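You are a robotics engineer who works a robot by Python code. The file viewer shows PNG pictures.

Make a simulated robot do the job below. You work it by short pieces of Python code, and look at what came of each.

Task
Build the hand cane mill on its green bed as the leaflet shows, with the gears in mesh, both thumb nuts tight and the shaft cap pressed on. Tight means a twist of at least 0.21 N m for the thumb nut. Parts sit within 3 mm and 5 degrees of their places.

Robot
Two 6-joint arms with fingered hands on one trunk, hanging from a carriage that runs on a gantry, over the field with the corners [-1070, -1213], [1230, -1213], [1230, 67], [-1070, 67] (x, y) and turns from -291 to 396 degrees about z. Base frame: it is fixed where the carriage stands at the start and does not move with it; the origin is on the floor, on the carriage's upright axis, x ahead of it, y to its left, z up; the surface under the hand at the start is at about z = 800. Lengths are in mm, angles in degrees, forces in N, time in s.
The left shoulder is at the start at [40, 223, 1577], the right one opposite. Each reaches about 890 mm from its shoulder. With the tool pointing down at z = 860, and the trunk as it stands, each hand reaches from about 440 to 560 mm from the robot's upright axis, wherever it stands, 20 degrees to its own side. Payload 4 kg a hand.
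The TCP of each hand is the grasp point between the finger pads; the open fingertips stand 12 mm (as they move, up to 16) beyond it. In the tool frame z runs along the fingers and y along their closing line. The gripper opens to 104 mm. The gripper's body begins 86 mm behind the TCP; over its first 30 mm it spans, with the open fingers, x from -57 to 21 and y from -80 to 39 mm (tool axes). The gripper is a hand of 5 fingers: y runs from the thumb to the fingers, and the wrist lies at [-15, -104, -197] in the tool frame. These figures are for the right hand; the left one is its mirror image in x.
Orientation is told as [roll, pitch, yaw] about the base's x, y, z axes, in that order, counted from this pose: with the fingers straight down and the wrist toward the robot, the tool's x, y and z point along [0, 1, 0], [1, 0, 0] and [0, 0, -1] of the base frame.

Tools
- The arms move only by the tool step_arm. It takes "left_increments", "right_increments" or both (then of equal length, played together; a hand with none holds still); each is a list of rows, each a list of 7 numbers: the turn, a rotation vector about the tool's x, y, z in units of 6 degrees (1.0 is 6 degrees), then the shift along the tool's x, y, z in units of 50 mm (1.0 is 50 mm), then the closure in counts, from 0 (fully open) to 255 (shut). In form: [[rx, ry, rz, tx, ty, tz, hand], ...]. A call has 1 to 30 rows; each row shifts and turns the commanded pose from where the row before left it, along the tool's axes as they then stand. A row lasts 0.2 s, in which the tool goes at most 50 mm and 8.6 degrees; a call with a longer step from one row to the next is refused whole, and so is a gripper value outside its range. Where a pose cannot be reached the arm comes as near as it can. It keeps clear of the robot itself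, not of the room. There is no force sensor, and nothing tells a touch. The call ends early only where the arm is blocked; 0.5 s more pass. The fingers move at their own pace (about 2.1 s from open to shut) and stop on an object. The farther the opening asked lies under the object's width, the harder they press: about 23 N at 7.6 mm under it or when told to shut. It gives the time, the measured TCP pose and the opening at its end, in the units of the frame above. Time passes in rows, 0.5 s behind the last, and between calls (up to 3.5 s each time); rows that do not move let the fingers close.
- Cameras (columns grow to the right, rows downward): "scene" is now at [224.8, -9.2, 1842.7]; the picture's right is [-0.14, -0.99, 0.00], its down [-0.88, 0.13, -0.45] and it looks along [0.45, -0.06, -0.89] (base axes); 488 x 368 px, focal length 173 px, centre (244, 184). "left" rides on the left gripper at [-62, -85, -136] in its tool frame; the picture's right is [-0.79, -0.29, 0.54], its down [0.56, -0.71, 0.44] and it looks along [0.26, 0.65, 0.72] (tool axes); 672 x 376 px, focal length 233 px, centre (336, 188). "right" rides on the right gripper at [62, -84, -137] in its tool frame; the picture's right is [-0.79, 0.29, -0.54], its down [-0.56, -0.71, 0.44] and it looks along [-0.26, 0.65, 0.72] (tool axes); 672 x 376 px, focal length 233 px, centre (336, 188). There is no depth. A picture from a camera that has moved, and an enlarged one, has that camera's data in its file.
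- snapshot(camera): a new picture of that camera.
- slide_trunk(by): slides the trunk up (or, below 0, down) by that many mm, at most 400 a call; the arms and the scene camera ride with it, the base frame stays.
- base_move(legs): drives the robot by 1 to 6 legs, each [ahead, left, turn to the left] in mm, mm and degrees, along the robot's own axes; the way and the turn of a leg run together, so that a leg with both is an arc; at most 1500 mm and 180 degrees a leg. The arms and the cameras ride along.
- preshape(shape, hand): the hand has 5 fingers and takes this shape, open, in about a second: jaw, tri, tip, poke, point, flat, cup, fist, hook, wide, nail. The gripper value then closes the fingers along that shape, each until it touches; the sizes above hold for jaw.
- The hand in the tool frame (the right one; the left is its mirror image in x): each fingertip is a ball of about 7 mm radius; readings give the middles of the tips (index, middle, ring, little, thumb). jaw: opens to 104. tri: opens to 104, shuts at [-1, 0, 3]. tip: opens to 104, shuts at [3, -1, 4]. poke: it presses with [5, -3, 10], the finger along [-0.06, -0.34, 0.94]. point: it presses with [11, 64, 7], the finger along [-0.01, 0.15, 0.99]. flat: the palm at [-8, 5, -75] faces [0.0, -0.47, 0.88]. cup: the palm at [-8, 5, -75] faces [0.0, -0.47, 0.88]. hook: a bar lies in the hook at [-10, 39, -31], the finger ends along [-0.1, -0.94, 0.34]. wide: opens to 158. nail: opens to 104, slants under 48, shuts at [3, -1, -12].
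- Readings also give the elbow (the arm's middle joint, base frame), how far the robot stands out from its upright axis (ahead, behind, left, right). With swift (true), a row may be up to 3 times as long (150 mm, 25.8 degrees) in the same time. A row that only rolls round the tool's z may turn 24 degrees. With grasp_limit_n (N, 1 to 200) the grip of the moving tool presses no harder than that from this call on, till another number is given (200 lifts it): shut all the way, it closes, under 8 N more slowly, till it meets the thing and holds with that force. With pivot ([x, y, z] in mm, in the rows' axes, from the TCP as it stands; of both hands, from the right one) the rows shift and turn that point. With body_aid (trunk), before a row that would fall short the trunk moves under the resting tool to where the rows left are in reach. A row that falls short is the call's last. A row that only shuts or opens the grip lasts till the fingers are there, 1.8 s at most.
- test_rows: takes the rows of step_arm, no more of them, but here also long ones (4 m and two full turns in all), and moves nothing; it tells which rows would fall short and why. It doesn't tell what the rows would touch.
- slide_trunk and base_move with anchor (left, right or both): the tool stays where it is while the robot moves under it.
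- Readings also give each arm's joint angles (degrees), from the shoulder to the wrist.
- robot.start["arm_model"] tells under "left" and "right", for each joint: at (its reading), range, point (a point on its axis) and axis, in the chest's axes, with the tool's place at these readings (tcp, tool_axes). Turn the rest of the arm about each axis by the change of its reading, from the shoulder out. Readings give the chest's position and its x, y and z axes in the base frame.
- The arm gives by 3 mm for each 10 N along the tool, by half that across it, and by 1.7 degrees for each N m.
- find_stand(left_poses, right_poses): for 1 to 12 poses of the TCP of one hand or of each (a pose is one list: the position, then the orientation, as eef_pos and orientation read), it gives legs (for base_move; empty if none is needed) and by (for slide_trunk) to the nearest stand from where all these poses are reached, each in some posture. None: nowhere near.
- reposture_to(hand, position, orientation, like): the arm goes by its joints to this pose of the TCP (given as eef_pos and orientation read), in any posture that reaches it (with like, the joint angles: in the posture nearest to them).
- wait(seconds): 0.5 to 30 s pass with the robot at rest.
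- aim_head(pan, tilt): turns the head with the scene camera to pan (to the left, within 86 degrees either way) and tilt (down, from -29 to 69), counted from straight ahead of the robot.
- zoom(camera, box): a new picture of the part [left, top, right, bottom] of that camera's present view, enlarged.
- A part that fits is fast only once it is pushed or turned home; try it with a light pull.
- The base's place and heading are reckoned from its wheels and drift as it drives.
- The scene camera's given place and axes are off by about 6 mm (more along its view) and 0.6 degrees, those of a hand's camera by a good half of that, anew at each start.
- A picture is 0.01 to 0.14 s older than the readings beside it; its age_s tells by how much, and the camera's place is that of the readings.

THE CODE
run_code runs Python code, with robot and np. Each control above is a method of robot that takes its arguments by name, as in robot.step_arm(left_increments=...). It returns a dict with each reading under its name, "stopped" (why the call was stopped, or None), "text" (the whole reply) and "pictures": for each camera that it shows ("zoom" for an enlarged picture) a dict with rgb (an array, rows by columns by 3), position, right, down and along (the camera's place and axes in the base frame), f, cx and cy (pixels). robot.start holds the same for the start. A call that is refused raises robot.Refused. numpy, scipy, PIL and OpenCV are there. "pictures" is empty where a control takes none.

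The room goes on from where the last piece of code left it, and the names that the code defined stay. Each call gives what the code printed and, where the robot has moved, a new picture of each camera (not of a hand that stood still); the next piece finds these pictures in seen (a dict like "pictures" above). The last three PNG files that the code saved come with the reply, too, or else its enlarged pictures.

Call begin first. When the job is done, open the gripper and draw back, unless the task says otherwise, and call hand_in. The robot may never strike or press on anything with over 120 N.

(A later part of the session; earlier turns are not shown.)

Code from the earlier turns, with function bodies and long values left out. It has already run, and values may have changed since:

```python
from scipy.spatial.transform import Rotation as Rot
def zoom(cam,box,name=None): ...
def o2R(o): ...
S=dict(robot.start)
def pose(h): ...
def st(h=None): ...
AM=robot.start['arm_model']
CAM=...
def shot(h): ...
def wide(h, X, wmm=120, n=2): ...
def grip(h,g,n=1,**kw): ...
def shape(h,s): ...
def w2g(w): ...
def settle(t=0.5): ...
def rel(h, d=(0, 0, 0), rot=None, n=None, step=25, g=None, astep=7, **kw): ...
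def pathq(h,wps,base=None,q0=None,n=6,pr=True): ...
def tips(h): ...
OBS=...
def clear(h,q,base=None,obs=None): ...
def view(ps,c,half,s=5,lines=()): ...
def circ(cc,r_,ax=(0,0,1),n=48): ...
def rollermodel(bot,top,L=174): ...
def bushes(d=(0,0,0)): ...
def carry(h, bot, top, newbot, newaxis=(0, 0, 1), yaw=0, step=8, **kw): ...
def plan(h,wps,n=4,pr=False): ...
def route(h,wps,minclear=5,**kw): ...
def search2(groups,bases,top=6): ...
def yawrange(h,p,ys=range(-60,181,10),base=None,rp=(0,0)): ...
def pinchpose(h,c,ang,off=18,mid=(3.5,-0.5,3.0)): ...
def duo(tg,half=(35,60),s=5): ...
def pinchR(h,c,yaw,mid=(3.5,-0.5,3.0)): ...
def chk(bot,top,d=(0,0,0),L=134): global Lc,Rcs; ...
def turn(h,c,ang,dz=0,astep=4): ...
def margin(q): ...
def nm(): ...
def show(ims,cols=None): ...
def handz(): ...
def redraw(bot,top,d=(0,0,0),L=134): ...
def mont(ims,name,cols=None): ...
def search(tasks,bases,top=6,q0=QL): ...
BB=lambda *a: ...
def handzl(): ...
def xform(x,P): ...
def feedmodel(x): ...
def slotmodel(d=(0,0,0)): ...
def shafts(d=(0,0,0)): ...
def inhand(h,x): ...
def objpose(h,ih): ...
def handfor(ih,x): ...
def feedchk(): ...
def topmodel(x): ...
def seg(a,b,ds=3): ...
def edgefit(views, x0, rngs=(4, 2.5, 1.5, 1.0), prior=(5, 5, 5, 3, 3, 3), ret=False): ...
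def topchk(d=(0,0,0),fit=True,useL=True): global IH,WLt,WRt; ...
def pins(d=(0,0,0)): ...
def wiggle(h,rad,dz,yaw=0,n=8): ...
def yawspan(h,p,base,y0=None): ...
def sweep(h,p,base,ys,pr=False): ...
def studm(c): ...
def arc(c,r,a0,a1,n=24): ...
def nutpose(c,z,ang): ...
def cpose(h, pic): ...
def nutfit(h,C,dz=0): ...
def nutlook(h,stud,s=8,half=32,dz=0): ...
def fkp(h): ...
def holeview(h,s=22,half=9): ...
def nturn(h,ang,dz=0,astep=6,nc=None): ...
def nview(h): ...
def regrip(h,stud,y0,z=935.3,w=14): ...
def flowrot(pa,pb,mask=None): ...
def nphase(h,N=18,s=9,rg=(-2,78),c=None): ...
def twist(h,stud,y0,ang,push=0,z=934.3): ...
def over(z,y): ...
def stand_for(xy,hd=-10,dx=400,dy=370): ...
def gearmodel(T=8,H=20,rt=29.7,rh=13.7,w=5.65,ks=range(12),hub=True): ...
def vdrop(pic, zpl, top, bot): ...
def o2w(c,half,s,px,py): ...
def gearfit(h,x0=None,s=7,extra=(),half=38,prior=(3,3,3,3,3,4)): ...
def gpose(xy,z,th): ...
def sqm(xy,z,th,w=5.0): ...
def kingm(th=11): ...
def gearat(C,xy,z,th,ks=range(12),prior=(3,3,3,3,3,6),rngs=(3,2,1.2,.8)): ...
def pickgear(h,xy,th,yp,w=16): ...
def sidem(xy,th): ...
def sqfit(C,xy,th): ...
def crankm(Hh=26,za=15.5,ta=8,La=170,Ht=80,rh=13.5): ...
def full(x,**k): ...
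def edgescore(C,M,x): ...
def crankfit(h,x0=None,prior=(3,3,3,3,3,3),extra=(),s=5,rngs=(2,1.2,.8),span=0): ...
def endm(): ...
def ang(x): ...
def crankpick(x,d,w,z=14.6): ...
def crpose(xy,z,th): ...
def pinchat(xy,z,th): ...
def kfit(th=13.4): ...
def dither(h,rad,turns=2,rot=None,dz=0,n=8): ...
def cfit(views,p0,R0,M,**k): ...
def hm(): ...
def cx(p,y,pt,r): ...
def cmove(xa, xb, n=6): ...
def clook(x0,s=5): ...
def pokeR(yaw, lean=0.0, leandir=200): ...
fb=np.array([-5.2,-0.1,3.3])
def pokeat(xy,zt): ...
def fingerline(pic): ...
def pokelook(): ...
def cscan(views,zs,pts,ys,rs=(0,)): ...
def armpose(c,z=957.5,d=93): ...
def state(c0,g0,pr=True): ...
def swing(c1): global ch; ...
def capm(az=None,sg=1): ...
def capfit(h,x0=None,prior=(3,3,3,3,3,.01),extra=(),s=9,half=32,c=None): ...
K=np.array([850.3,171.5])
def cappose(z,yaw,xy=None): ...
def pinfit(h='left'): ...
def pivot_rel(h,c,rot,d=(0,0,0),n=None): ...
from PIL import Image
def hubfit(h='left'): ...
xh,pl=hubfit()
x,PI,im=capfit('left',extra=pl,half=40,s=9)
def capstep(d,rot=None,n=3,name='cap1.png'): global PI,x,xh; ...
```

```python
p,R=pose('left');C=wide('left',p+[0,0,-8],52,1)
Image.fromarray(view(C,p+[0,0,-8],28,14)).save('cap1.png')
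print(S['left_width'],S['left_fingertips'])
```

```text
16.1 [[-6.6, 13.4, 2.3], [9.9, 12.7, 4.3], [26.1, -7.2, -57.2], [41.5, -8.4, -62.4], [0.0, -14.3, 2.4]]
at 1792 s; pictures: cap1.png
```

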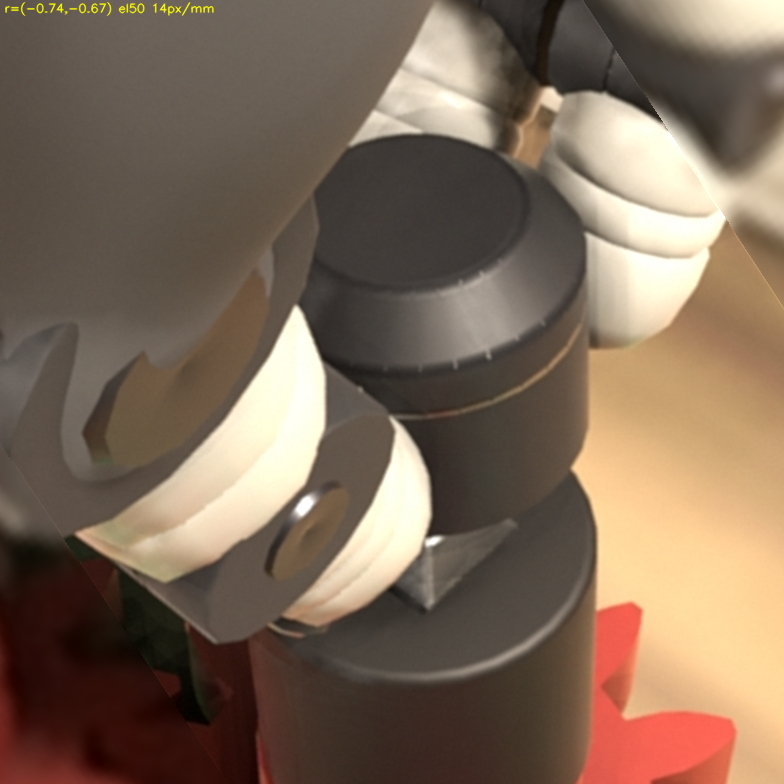

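```python
import io,contextlib
def capfit2(h='left',C=None,extra=(),half=30,s=12,quiet=False):
    p,R=pose(h)
    if C is None: C=wide(h,p+[0,0,-8],52,1)
    pc,Rc_=cpose(h,C[0])
    ctr=pc+Rc_@np.array([1.1,0.0,3.0])   # middle of the cap
    az=np.degrees(np.arctan2(*(C[0]['position']-ctr)[[1,0]]))
    M=[arc([0,0,9],8.1,az-60,az+200,30),arc([0,0,5],12,az-25,az+100,20),arc([0,0,1.2],12.1,az-5,az+80,16),arc([0,0,-10],12,az+5,az+70,14)]
    tc=np.array([np.cos(np.radians(az)),np.sin(np.radians(az)),0]);sd=np.array([-tc[1],tc[0],0])
    cand=[]
    for a in range(-20,13,3):
        for b in (-6,-3,0,3,6):
            rv=sd*a+tc*b
            for du in np.arange(-2,2.1,.7):
                for dz in np.arange(-3,3.1,.7):
                    x0=np.r_[ctr+sd*du+[0,0,dz],rv];cand.append((edgescore(C,M,x0),tuple(x0)))
    cand.sort(reverse=True);res=[]
    for sc,x0 in cand[:6]:
        with contextlib.redirect_stdout(io.StringIO()):
            xx=edgefit([(C,M)],np.array(x0),rngs=(1,.7,.5),prior=(1.5,1.5,1.5,5,5,.01))
        res.append((edgescore(C,M,xx),xx))
    res.sort(key=lambda a:-a[0]);xx=res[0][1];Rg=Rot.from_rotvec(np.radians(xx[3:])).as_matrix()
    print('  scores',[round(r[0],1) for r in res],'mid',xx[:3].round(1),'bottom',(xx[:3]-10*Rg[:,2]).round(1),'axis',Rg[:,2].round(3),'in hand mid',(Rc_.T@(xx[:3]-pc)).round(1),(Rc_.T@Rg[:,2]).round(3),'toward cam',tc.round(2))
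    return xx,view(C,p+[0,0,-8],half,s,[xform(xx,l) for l in M]+list(extra))
xx,im=capfit2(C=C,extra=[circ([*xh[:2],968],13.7),circ([*xh[:2],986],2.35)])
Image.fromarray(im).save('cap1.png');print(xh)
```

```text
scores [np.float64(21.4), np.float64(21.3), np.float64(21.3), np.float64(21.2), np.float64(21.2), np.float64(21.1)] mid [850.8 170.3 996. ] bottom [849.4 171.2 986.1] axis [ 0.14 -0.09  0.99] in hand mid [ 0.4 -0.2 -0.4] [ 0.11  0.22 -0.97] toward cam [-0.66  0.75  0.  ]
[851.53 168.44  -0.     0.     0.    -0.  ]
at 1792 s; pictures: cap1.png
```

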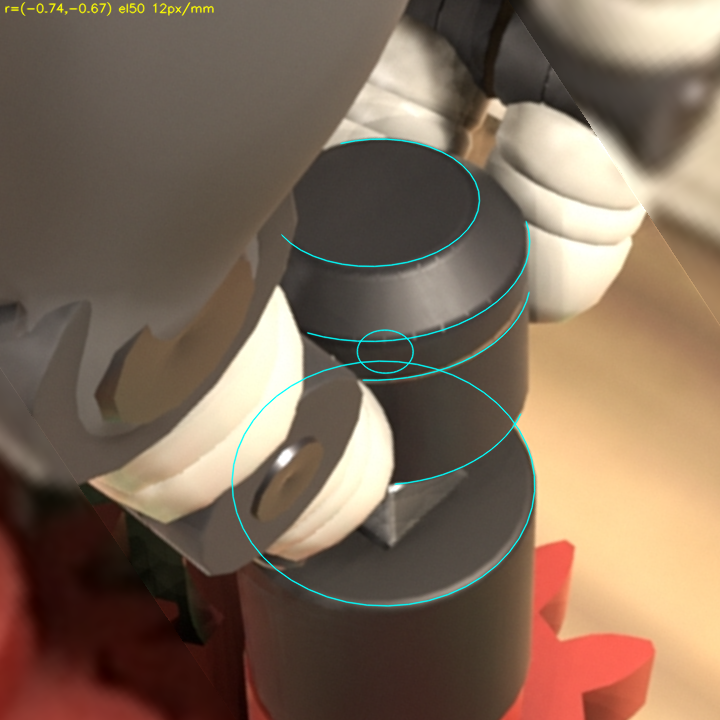

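```python
c_,M_=CAM['right'];X=np.array([*K,986.])
for az in (215,225,235):
  for yaw in (25,40,55):
    for pitch in (-15,-30):
        R=o2R([0,pitch,yaw]);cp=X+[260*np.cos(np.radians(az)),260*np.sin(np.radians(az)),75];p=cp-R@c_
        d=np.array(M_)@(R.T@(X-cp));uv=336+233*d[0]/d[2],188+233*d[1]/d[2]
        print(az,yaw,pitch,p.round(),np.round(uv),end=' ');plan('right',[([640,-330,1150],o2R([0,0,10])),(p+[0,0,60],R),(p,R)])
```

```text
215 25 -15 [769.  15. 950.] [292.  64.] err 262.3 margin -23.0 [  16.  -12.    0.    2.  133.  -53. -166.] clear (10, 'table') end [  16.  -12.    0.    2.  134.  -52. -166.]
215 25 -30 [792.  26. 984.] [254. 121.] err 245.0 margin -23.0 [  16.  -12.    0.    2.  135.  -65. -169.] clear (22, 'table') end [  16.  -12.    0.    2.  135.  -65. -169.]
215 40 -15 [766.  50. 950.] [345. 106.] err 272.1 margin -23.0 [  19.  -12.    0.    2.  118.  -54. -159.] clear (17, 'table') end [  19.  -12.    0.    2.  118.  -54. -159.]
215 40 -30 [785.  66. 984.] [307. 158.] err 257.6 margin -23.0 [  20.  -12.    0.    2.  121.  -65. -162.] clear (26, 'table') end [  20.  -12.    0.    2.  121.  -65. -162.]
215 55 -15 [755.  82. 950.] [389. 149.] err 284.8 margin -23.0 [  22.  -12.    0.    2.  105.  -61. -153.] clear (23, 'table') end [  21.  -12.    0.    2.  106.  -59. -155.]
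215 55 -30 [769. 103. 984.] [353. 195.] err 272.9 margin -23.0 [  22.  -12.    0.    2.  109.  -69. -157.] clear (29, 'table') end [  22.  -12.    0.    2.  109.  -69. -157.]
225 25 -15 [798. -19. 950.] [249.  32.] err 241.4 margin -23.0 [  20.  -12.    0.    2.  133.  -48. -163.] clear (17, 'table') end [  20.  -12.    0.    2.  133.  -48. -163.]
225 25 -30 [821.  -9. 984.] [211.  94.] err 222.9 margin -23.0 [  20.  -12.    0.    2.  136.  -61. -167.] clear (33, 'table') end [  20.  -12.    0.    2.  136.  -61. -167.]
225 40 -15 [796.  15. 950.] [311.  78.] err 248.3 margin -23.0 [  23.  -12.    0.    2.  116.  -51. -155.] clear (26, 'table') end [  23.  -12.    0.    2.  116.  -51. -155.]
225 40 -30 [815.  31. 984.] [273. 134.] err 233.0 margin -23.0 [  24.  -12.    0.    2.  120.  -62. -159.] clear (33, 'leaf') end [  24.  -12.    0.    2.  120.  -62. -159.]
225 55 -15 [784.  48. 950.] [360. 120.] err 259.2 margin -23.0 [  26.  -12.    0.    2.  102.  -57. -148.] clear (34, 'table') end [  25.  -12.    0.    2.  102.  -56. -149.]
225 55 -30 [798.  68. 984.] [323. 170.] err 246.3 margin -23.0 [  27.  -12.    0.    2.  107.  -67. -152.] clear (38, 'leaf') end [  26.  -12.    0.    2.  107.  -66. -153.]
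235 25 -15 [833. -48. 950.] [193.  -4.] err 223.1 margin -23.0 [  24.  -12.    0.    2.  131.  -43. -159.] clear (-1, 'leaf') end [  24.  -12.    0.    2.  131.  -43. -159.]
235 25 -30 [855. -38. 984.] [155.  62.] err 204.5 margin -9.0 [-13. -11.   0. 144.  -2. -95. -17.] clear (18, 'leaf') end [  -1.  -12.    0.   53.  114.  -45. -137.]
235 40 -15 [830. -14. 950.] [272.  48.] err 227.8 margin -23.0 [  28.  -12.    0.    2.  112.  -47. -149.] clear (1, 'leaf') end [  28.  -12.    0.    2.  112.  -47. -149.]
235 40 -30 [849.   2. 984.] [234. 108.] err 212.0 margin -23.0 [  28.  -12.    0.    2.  119.  -58. -155.] clear (-10, 'leaf') end [  28.  -12.    0.    2.  119.  -58. -155.]
235 55 -15 [819.  18. 950.] [328.  92.] err 237.1 margin -23.0 [  31.  -12.    0.    2.   97.  -55. -141.] clear (5, 'leaf') end [  30.  -12.    0.    2.   98.  -54. -143.]
235 55 -30 [833.  39. 984.] [291. 146.] err 223.2 margin -23.0 [  30.  -12.    0.    2.  105.  -64. -148.] clear (-5, 'leaf') end [  30.  -12.    0.    2.  105.  -64. -148.]
at 1792 s; pictures: none, as the robot has not moved
```

```python
X=np.array([*K,986.]);out=[]
for az in (240,250,258):
  for dist in (330,400,470):
   for yaw in (10,30,50):
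    for pitch in (-25,-45):
        R=o2R([0,pitch,yaw]);cp=X+[dist*np.cos(np.radians(az)),dist*np.sin(np.radians(az)),80];p=cp-R@c_
        d=np.array(M_)@(R.T@(X-cp));uv=np.array([336+233*d[0]/d[2],188+233*d[1]/d[2]])
        if not(40<uv[0]<630 and 30<uv[1]<346): continue
        o=pathq('right',[([740,-450,1150],o2R([0,0,0])),(p+[0,0,40],R),(p,R)],n=3,pr=False)
        e=max(e for q,e in o);m=min(margin(q) for q,e in o);cl=min(clear('right',q) for q,e in o)
        if e<1 and m>-1: print(az,dist,yaw,pitch,p.round(),uv.round(),round(m,1),cl,o[-1][0].round())
print(OBS)
```

```text
{'pn': ((742, 186.5), 9, 936), 'pf': ((958, 186.8), 9, 936), 'king': ((850.5, 171.5), 8, 989), 'F': ((892.5, 201.3), 8, 947), 'N': ((807.6, 201.3), 8, 947), 'gears': ((850, 190), 75, 945), 'handle': ((1020, 171), 14, 1020)}
at 1792 s; pictures: none, as the robot has not moved
```

```python
for az in (245,255,265):
  for dist in (450,550,650):
   for yaw in (10,35,60):
    for pitch in (-25,-45):
     for hz in (100,170):
        R=o2R([0,pitch,yaw]);cp=X+[dist*np.cos(np.radians(az)),dist*np.sin(np.radians(az)),hz];p=cp-R@c_
        d=np.array(M_)@(R.T@(X-cp));uv=np.array([336+233*d[0]/d[2],188+233*d[1]/d[2]])
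        if not(40<uv[0]<630 and 30<uv[1]<346): continue
        o=pathq('right',[(p+[0,0,40],R),(p,R)],n=3,pr=False)
        e=max(e for q,e in o);m=min(margin(q) for q,e in o);cl=min(clear('right',q) for q,e in o)
        if e<1 and m>-1: print(az,dist,yaw,pitch,hz,p.round(),uv.round(),round(m,1),cl,o[-1][0].round())
print(S['right_joint angles']);print([ (j['range']) for j in AM['right']['joints']] if 'joints' in AM['right'] else AM['right'].keys())
```

```text
245 550 35 -45 100 [ 781. -288. 1049.] [123.  91.] 0.5 (137, 'leaf') [-30.  -0.   0. 119.  80. -45. -84.]
245 550 60 -45 100 [ 750. -223. 1049.] [250. 166.] -0.8 (120, 'leaf') [-24.  -3.   0. 115.  78. -72. -86.]
245 650 35 -45 100 [ 739. -379. 1049.] [128.  84.] 0.5 (227, 'table') [-35.  27.   0. 117. 113. -32. -96.]
245 650 60 -25 100 [ 696. -333.  997.] [304.  88.] 1.0 (198, 'leaf') [-28.  12.   0. 119.  70. -67. -77.]
245 650 60 -45 100 [ 707. -313. 1049.] [254. 160.] -0.8 (201, 'leaf') [-28.  21.   0. 116. 101. -61. -90.]
255 550 60 -25 100 [ 829. -275.  997.] [260.  64.] 3.6 (63, 'leaf') [ -8.  -6.   0. 104.  53. -77. -75.]
255 550 60 -25 170 [ 829. -275. 1067.] [244.  93.] 1.1 (63, 'leaf') [ -8.  -8.   0. 117.  50. -85. -66.]
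255 550 60 -45 100 [ 840. -255. 1049.] [208. 140.] 4.1 (66, 'leaf') [ -9.   0.   0. 103.  80. -71. -82.]
255 550 60 -45 170 [ 840. -255. 1119.] [189. 167.] 1.2 (74, 'leaf') [-10.  -1.   0. 117.  75. -74. -70.]
255 650 35 -45 100 [ 846. -418. 1049.] [43. 36.] 6.0 (212, 'leaf') [-16.  23.   0. 106. 102. -39. -83.]
255 650 60 -25 100 [ 803. -371.  997.] [264.  57.] 6.9 (160, 'leaf') [-10.  13.   0. 105.  71. -72. -74.]
255 650 60 -25 170 [ 803. -371. 1067.] [250.  83.] 4.0 (160, 'leaf') [-11.  17.   0. 118.  71. -74. -62.]
255 650 60 -45 100 [ 814. -352. 1049.] [212. 134.] 4.8 (163, 'leaf') [-10.  19.   0. 101. 100. -67. -85.]
255 650 60 -45 170 [ 814. -352. 1119.] [196. 157.] 1.9 (167, 'leaf') [-12.  24.   0. 115.  99. -62. -73.]
265 550 60 -25 170 [ 923. -291. 1067.] [196.  64.] 4.1 (61, 'leaf') [  8.  -6.   0. 100.  51. -82. -66.]
265 550 60 -45 100 [ 934. -272. 1049.] [156. 109.] 9.3 (64, 'leaf') [  8.   0.   0.  86.  81. -71. -84.]
265 550 60 -45 170 [ 934. -272. 1119.] [135. 141.] 6.6 (72, 'leaf') [  6.  -0.   0. 100.  76. -73. -70.]
265 650 60 -25 170 [ 914. -391. 1067.] [201.  51.] 10.5 (161, 'leaf') [  9.  11.   0.  97.  68. -79. -65.]
265 650 60 -45 100 [ 925. -372. 1049.] [160. 103.] 10.8 (164, 'leaf') [ 10.  14.   0.  80.  95. -72. -87.]
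265 650 60 -45 170 [ 925. -372. 1119.] [143. 129.] 8.0 (168, 'leaf') [  8.  16.   0.  95.  93. -71. -73.]
[2.5, 18.8, 0.0, 126.3, 15.6, -90.2, 10.7]
dict_keys(['at', 'range', 'point', 'axis', 'slides', 'tcp', 'tool_axes'])
at 1792 s; pictures: none, as the robot has not moved
```

```python
R=o2R([0,-45,58]);p=np.array([832,-262,1049.])
route('right',[(p+[0,-40,60],R),(p,R)],minclear=40,step=35)
def sideview(half=40,s=9,lines=()):
    Cr=wide('right',[*K,985],90,1);return Cr,view(Cr,[*K,985],half,s,lines)
Cr,im=sideview();Image.fromarray(im).save('side.png')
```

```text
at 1796 s; pictures: scene, right, side.png
```

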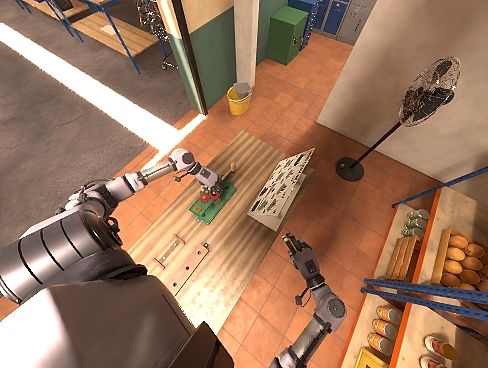

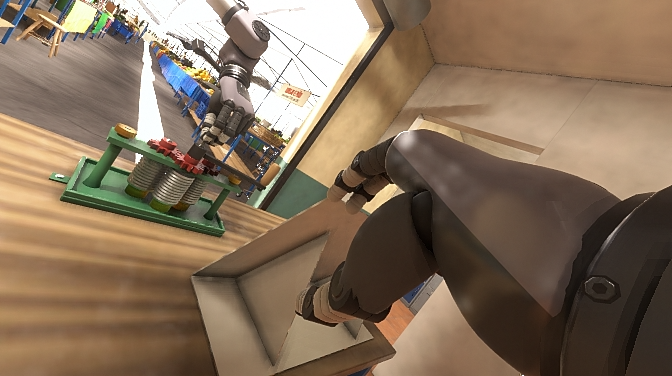

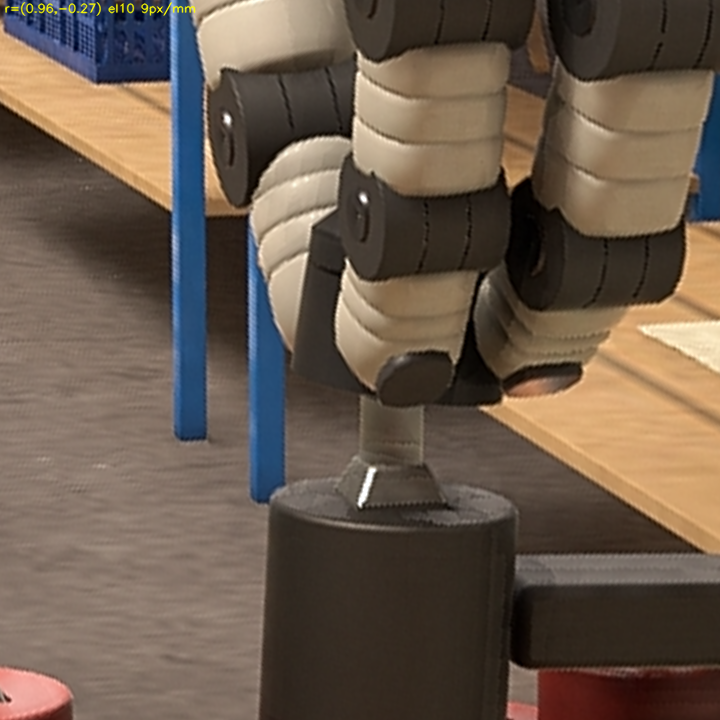

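```python
def both(name='side.png'):
    Cr,im=sideview(half=30,s=10)
    p,R=pose('left');C=wide('left',[*K,985],52,1);im2=view(C,[*K,985],30,10)
    Image.fromarray(np.hstack([im,im2])).save(name);print('tcp',p,'w',S['left_width'])
rel('left',[-1.9,1.3,0],n=3);settle(0.5);both()
```

```text
tcp [851.8 171.7 995.1] w 16.8
at 1797 s; pictures: scene, side.png
```

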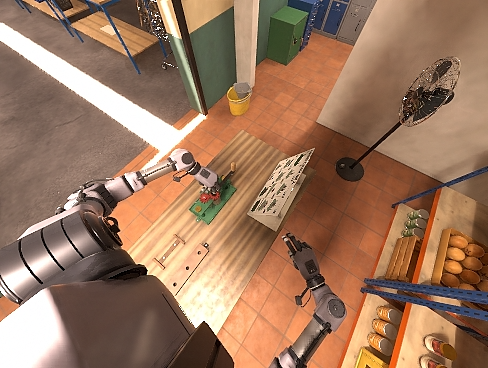

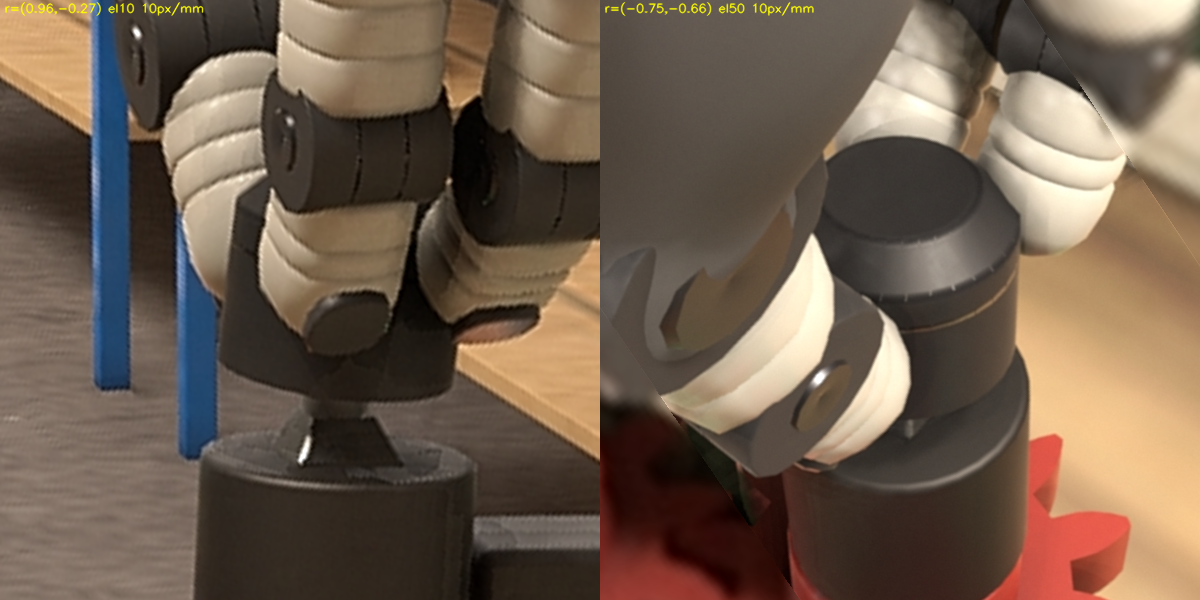

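```python
rel('left',[-1.0,0.4,-2],n=3);settle(0.5);both()
```

```text
tcp [848.6 171.5 992. ] w 10.9
at 1799 s; pictures: scene, left, side.png
```

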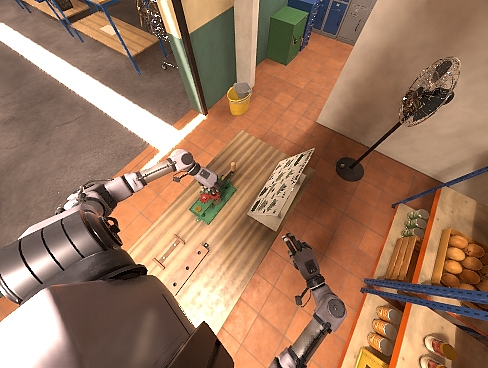

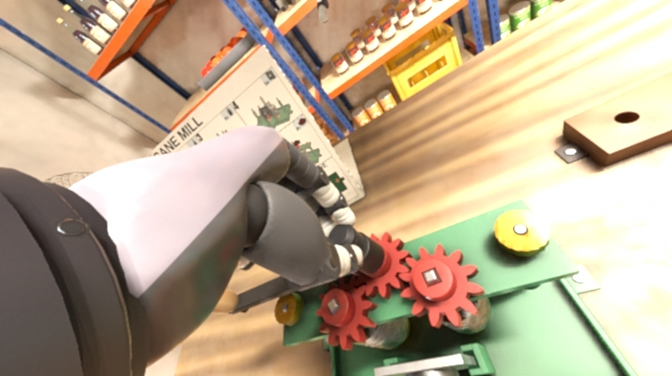

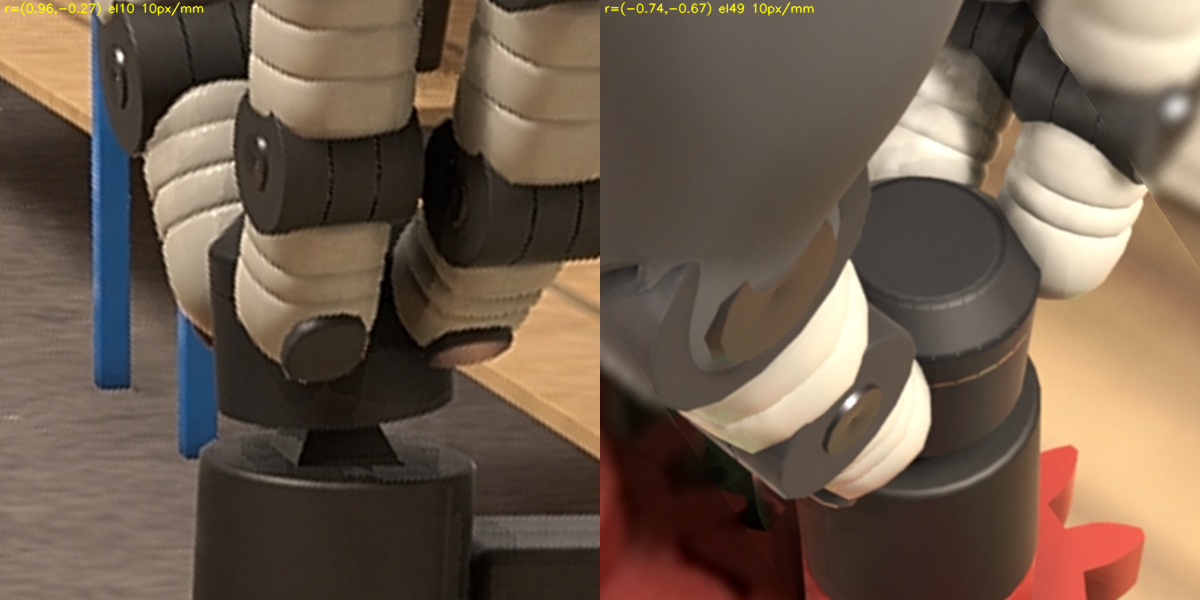

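```python
tips('left')
rel('left',[0.9,-0.2,0],n=2);settle(0.5)
grip('left',w2g(34),n=1);settle(0.5);tips('left');both('side0.png')
grip('left',w2g(50),n=1)
rel('left',[0,0,40],step=12);settle(0.5);both()
```

```text
tips [-6.8, 13.2, 3.7] [9.3, 13.1, 3.6] [1.1, -15.6, 3.0] w 10.9
  tips [-8.3, 24.3, 4.4] [10.1, 24.3, 4.4] [0.3, -25.1, 2.8] w 32.6
tcp [848.6 171.6 992. ] w 32.6
tcp [ 849.3  172.6 1030.8] w 48.7
at 1804 s; pictures: scene, left, side0.png, side.png
```

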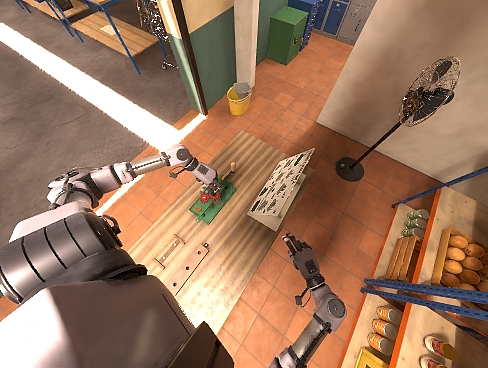

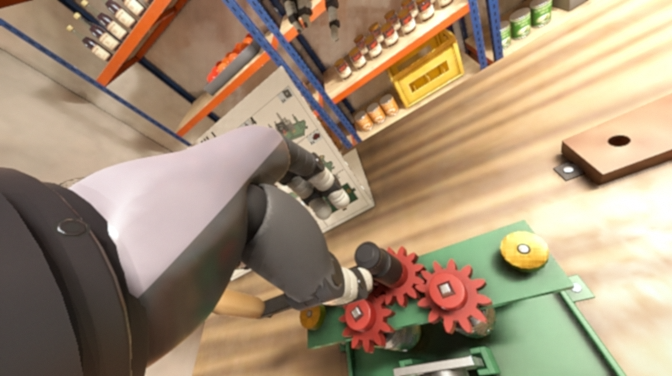

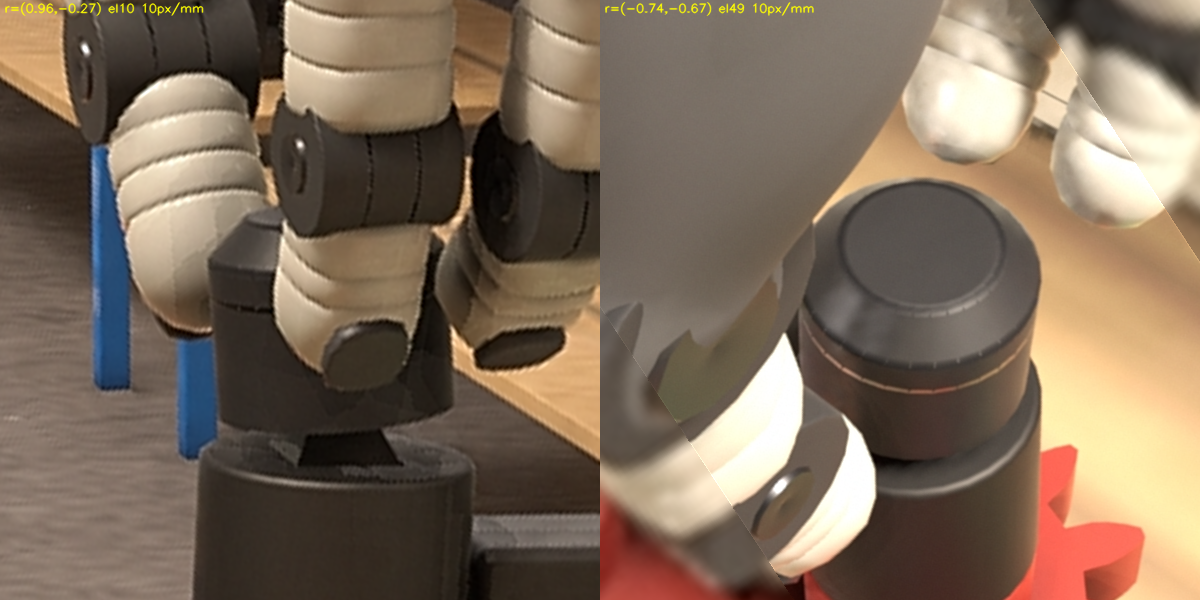

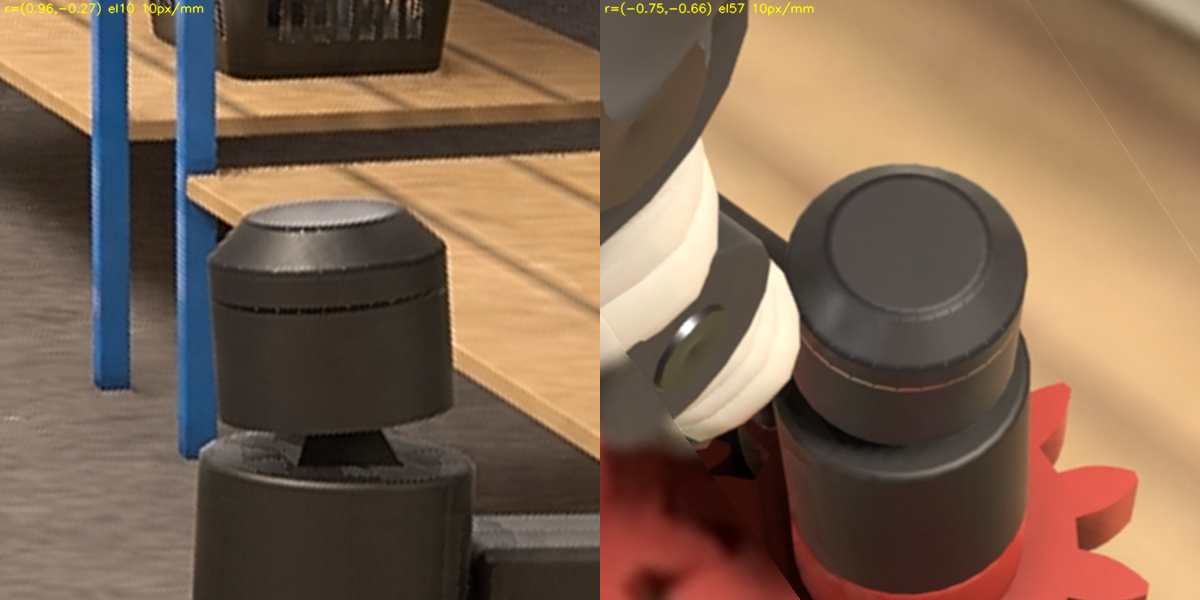

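```python
rel('left',[0,0,20],step=15)
grip('left',0,n=1);shape('left','poke');settle(0.5)
Rp=pokeR(-72)
print(S['left_fingertips'],fb)
wps=[pokeat(K,1030),pokeat(K,1003)]
plan('left',wps)
route('left',wps,minclear=-50,step=15)
both();im=pokelook()
```

```text
[[-4.6, -1.7, 3.3], [9.8, -3.4, -46.8], [25.5, -7.0, -55.6], [42.2, -10.3, -61.7], [-6.1, -3.1, -40.3]] [-5.2 -0.1  3.3]
err 0.0 margin 30.5 [-22.  62.   0. 105. 105. -55. -76.] clear (65, 'king') end [-18.  54.   0.  90. 115. -60. -88.]
tcp [ 855.3  172.6 1012.5] w 0.1
  ball [ 850.6  171.6 1009.1] [-4.6, -1.7, 3.3]
at 1811 s; pictures: scene, left, side.png
```

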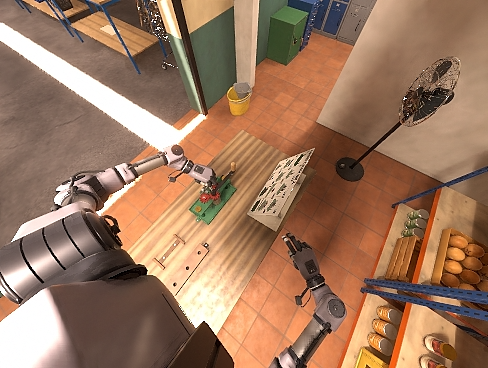

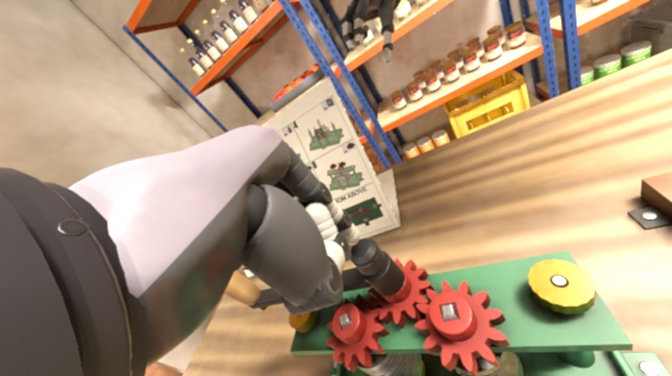

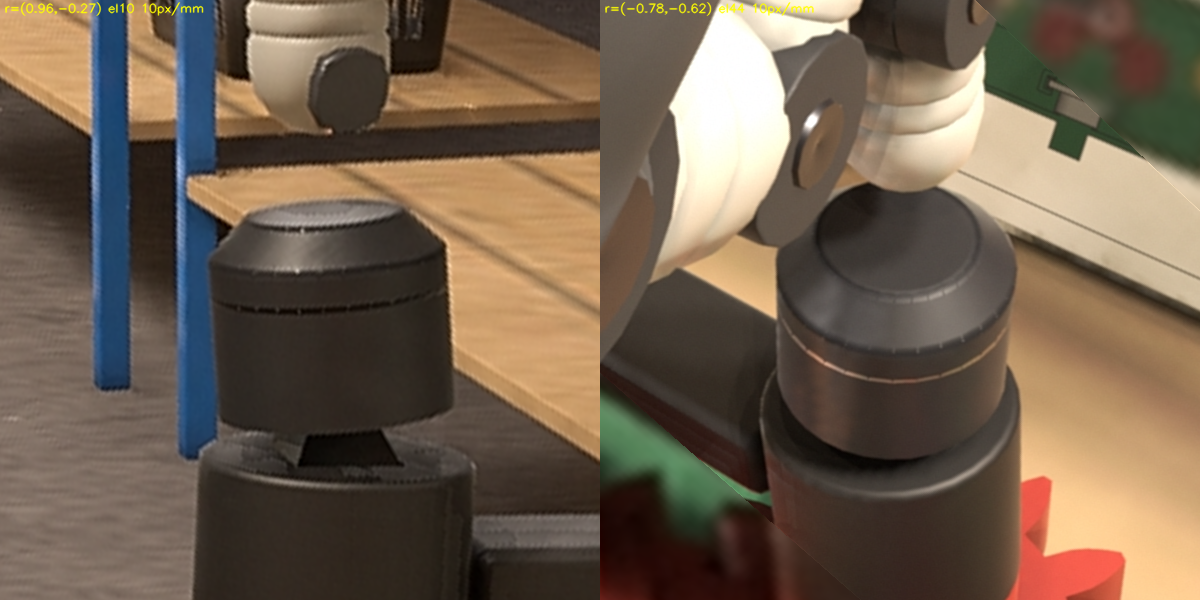

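```python
rel('left',[3.0,-0.2,-4],n=3);rel('left',[0,0,-4],n=3);settle(0.5);both('side0.png')
rel('left',[0,0,-3],n=3);settle(0.5);both();st('left')
```

```text
tcp [ 858.4  174.3 1002.4] w 0.1
tcp [ 858.9  173.8 1002.1] w 0.1
left [858.9, 173.8, 1002.1] [-3.6, -20.1, -71.4] w 0.1 j [-15.8, 51.6, 0.0, 87.8, 113.5, -61.6, -88.7]
at 1815 s; pictures: scene, left, side0.png, side.png
```

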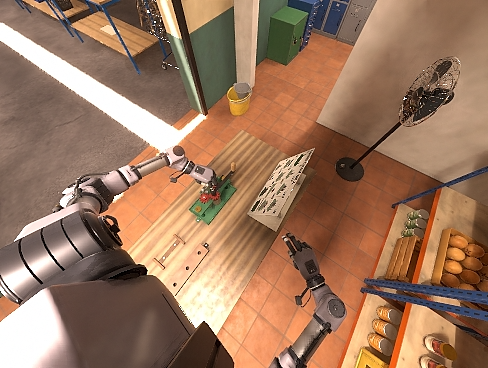

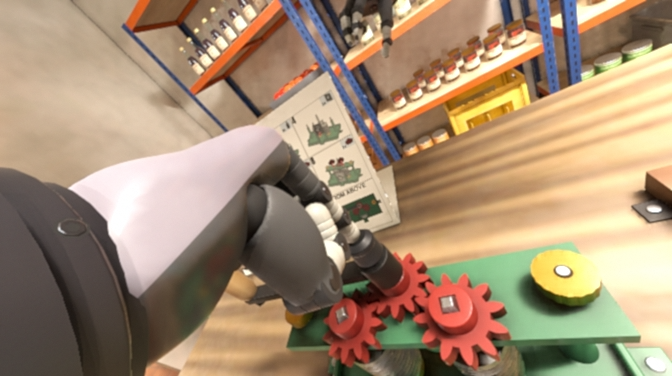

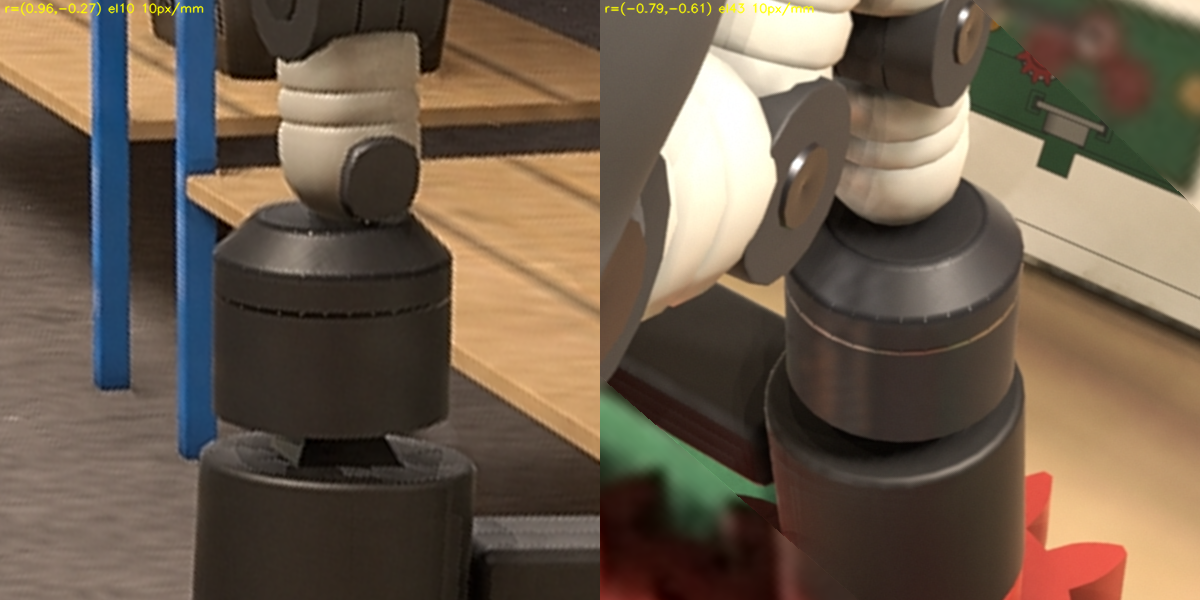

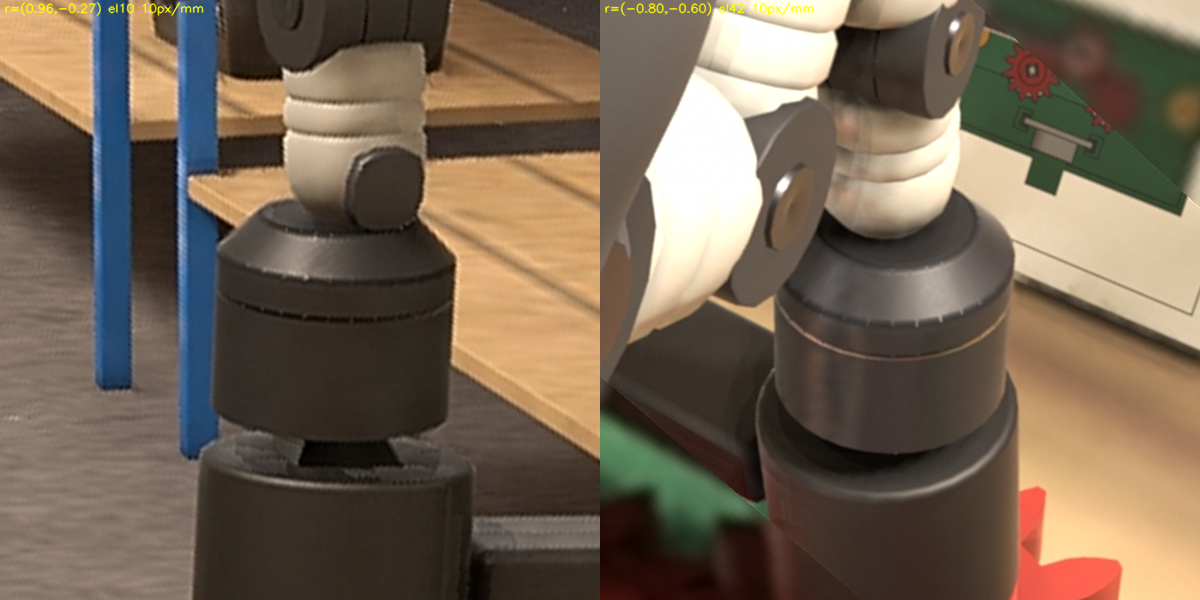

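```python
rel('left',[-1.5,0.3,-3],n=3);settle(0.5);both('side0.png');st('left')
rel('left',[0,0,-3],n=3);settle(0.5);both();st('left');print(S['left_fingertips'][0])
```

```text
tcp [ 858.9  173.4 1002.1] w 0.1
left [858.9, 173.4, 1002.1] [-3.7, -20.2, -71.3] w 0.1 j [-15.7, 51.5, 0.0, 87.8, 113.6, -61.7, -88.8]
tcp [ 858.9  173.1 1002.1] w 0.1
left [858.9, 173.1, 1002.1] [-3.8, -20.2, -71.3] w 0.1 j [-15.6, 51.4, 0.0, 87.5, 113.6, -61.9, -88.9]
[-4.8, 0.6, 3.2]
at 1818 s; pictures: scene, side0.png, side.png
```

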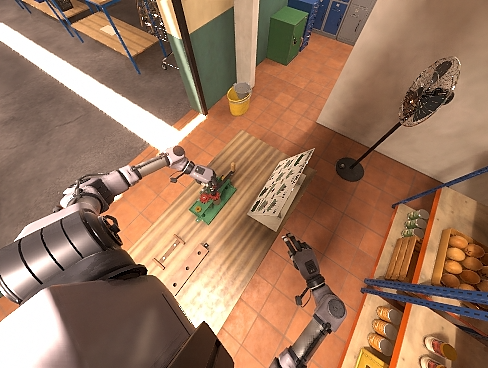

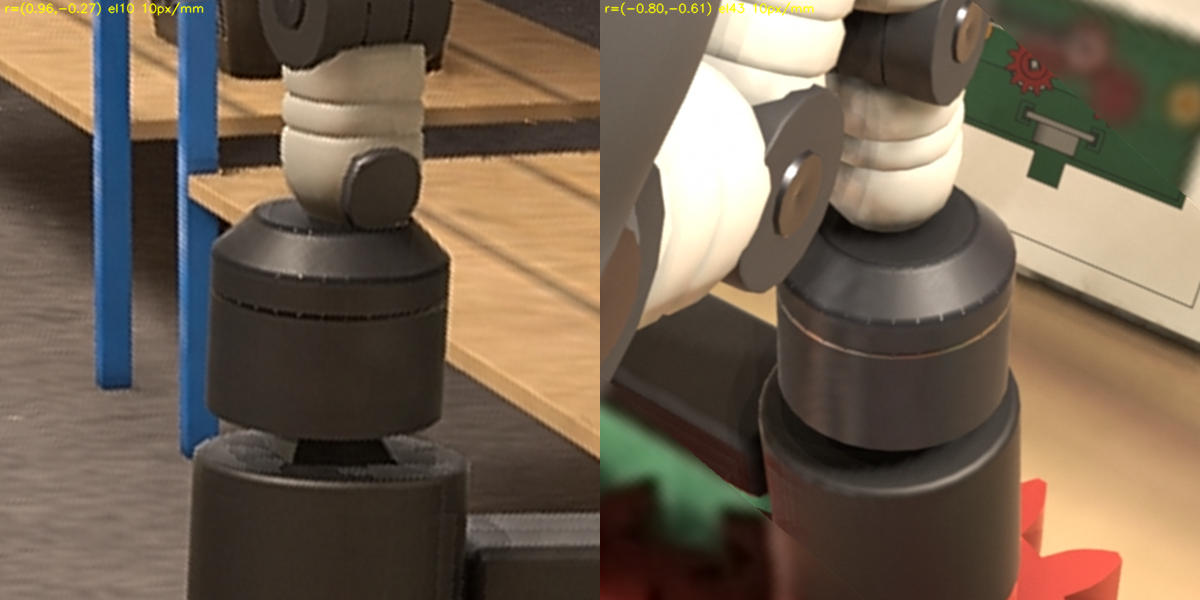

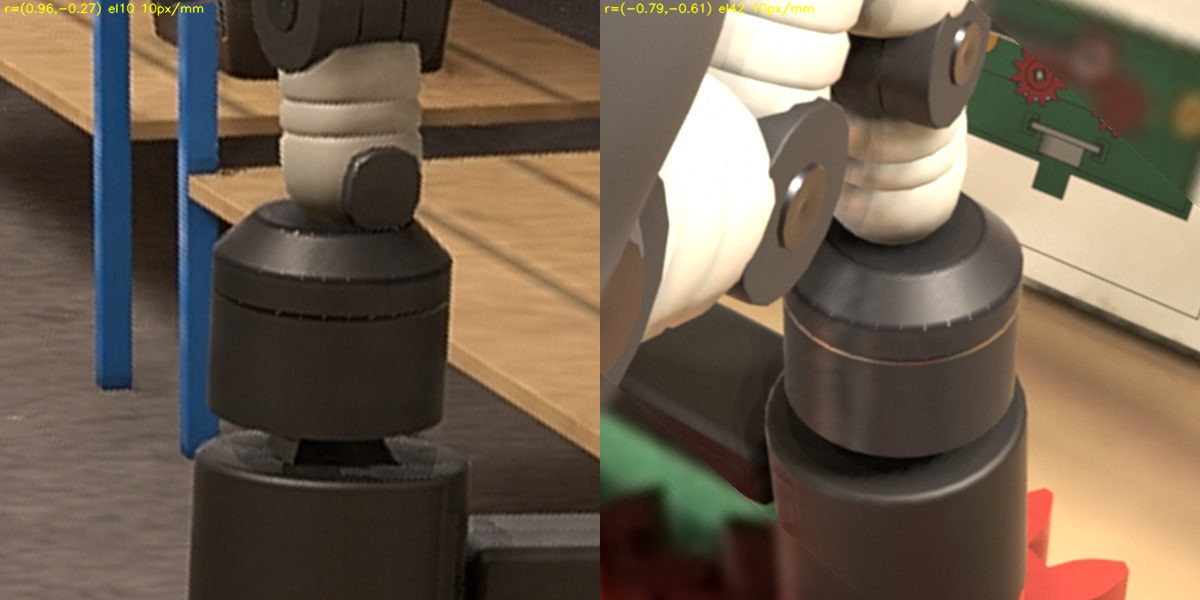

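```python
rel('left',[0,0,9],n=4);rel('left',[-0.3,0,6],n=3);settle(0.5);both();st('left')
Fp=shot('left')
z=zoom('left',[290,110,410,240]);Image.fromarray(z['rgb']).save('leaf.png')
import os,glob;print(os.getcwd(),sorted(glob.glob('*leaf*'))[:40])
```

```text
tcp [ 856.4  174.  1009.1] w 0.1
left [856.4, 174.0, 1009.1] [-3.7, -19.9, -71.5] w 0.1 j [-17.0, 53.2, 0.0, 89.8, 114.6, -60.2, -87.9]
/workdir/runs/start0 ['leaf.png']
at 1821 s; pictures: scene, left, side.png, leaf.png
```

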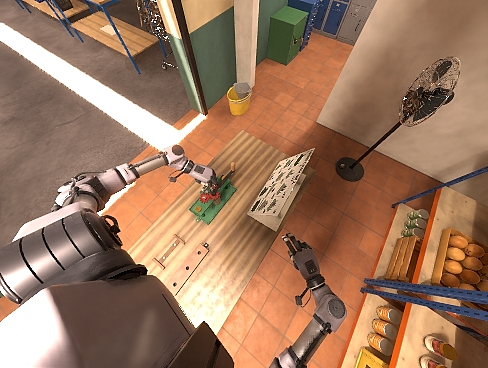

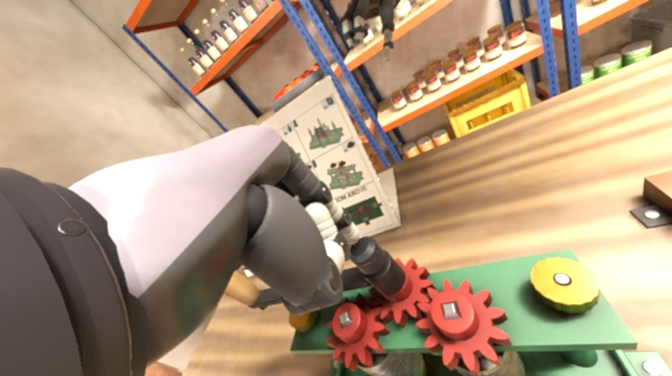

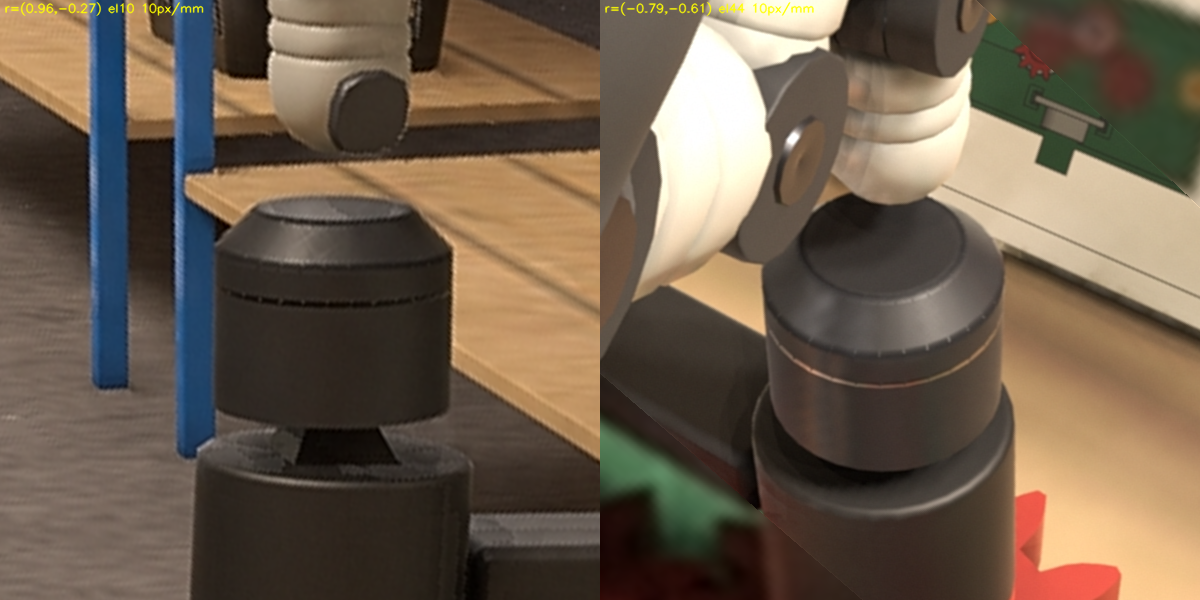

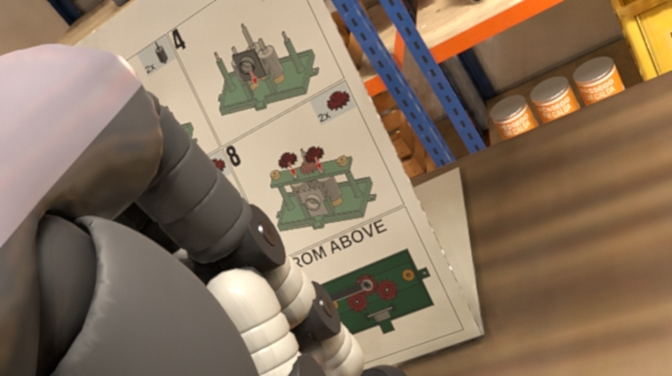

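```python
rel('left',[-0.6,1.2,-5],n=3);rel('left',[0,0,-6],n=3);rel('left',[0,0,-6.5],n=4);settle(0.5);both('side0.png');st('left')
rel('left',[0,0,12],n=4);rel('left',[0,0,8],n=3);settle(0.5);both();st('left')
```

```text
tcp [ 856.5  177.2 1002.6] w 0.1
left [856.5, 177.2, 1002.6] [-4.2, -20.5, -71.5] w 0.1 j [-15.5, 51.5, 0.0, 87.0, 114.4, -62.6, -89.3]
tcp [ 856.6  175.3 1012.6] w 0.1
left [856.6, 175.3, 1012.6] [-3.5, -19.9, -71.3] w 0.1 j [-17.5, 54.0, 0.0, 90.1, 115.6, -59.9, -88.2]
at 1827 s; pictures: scene, side0.png, side.png
```

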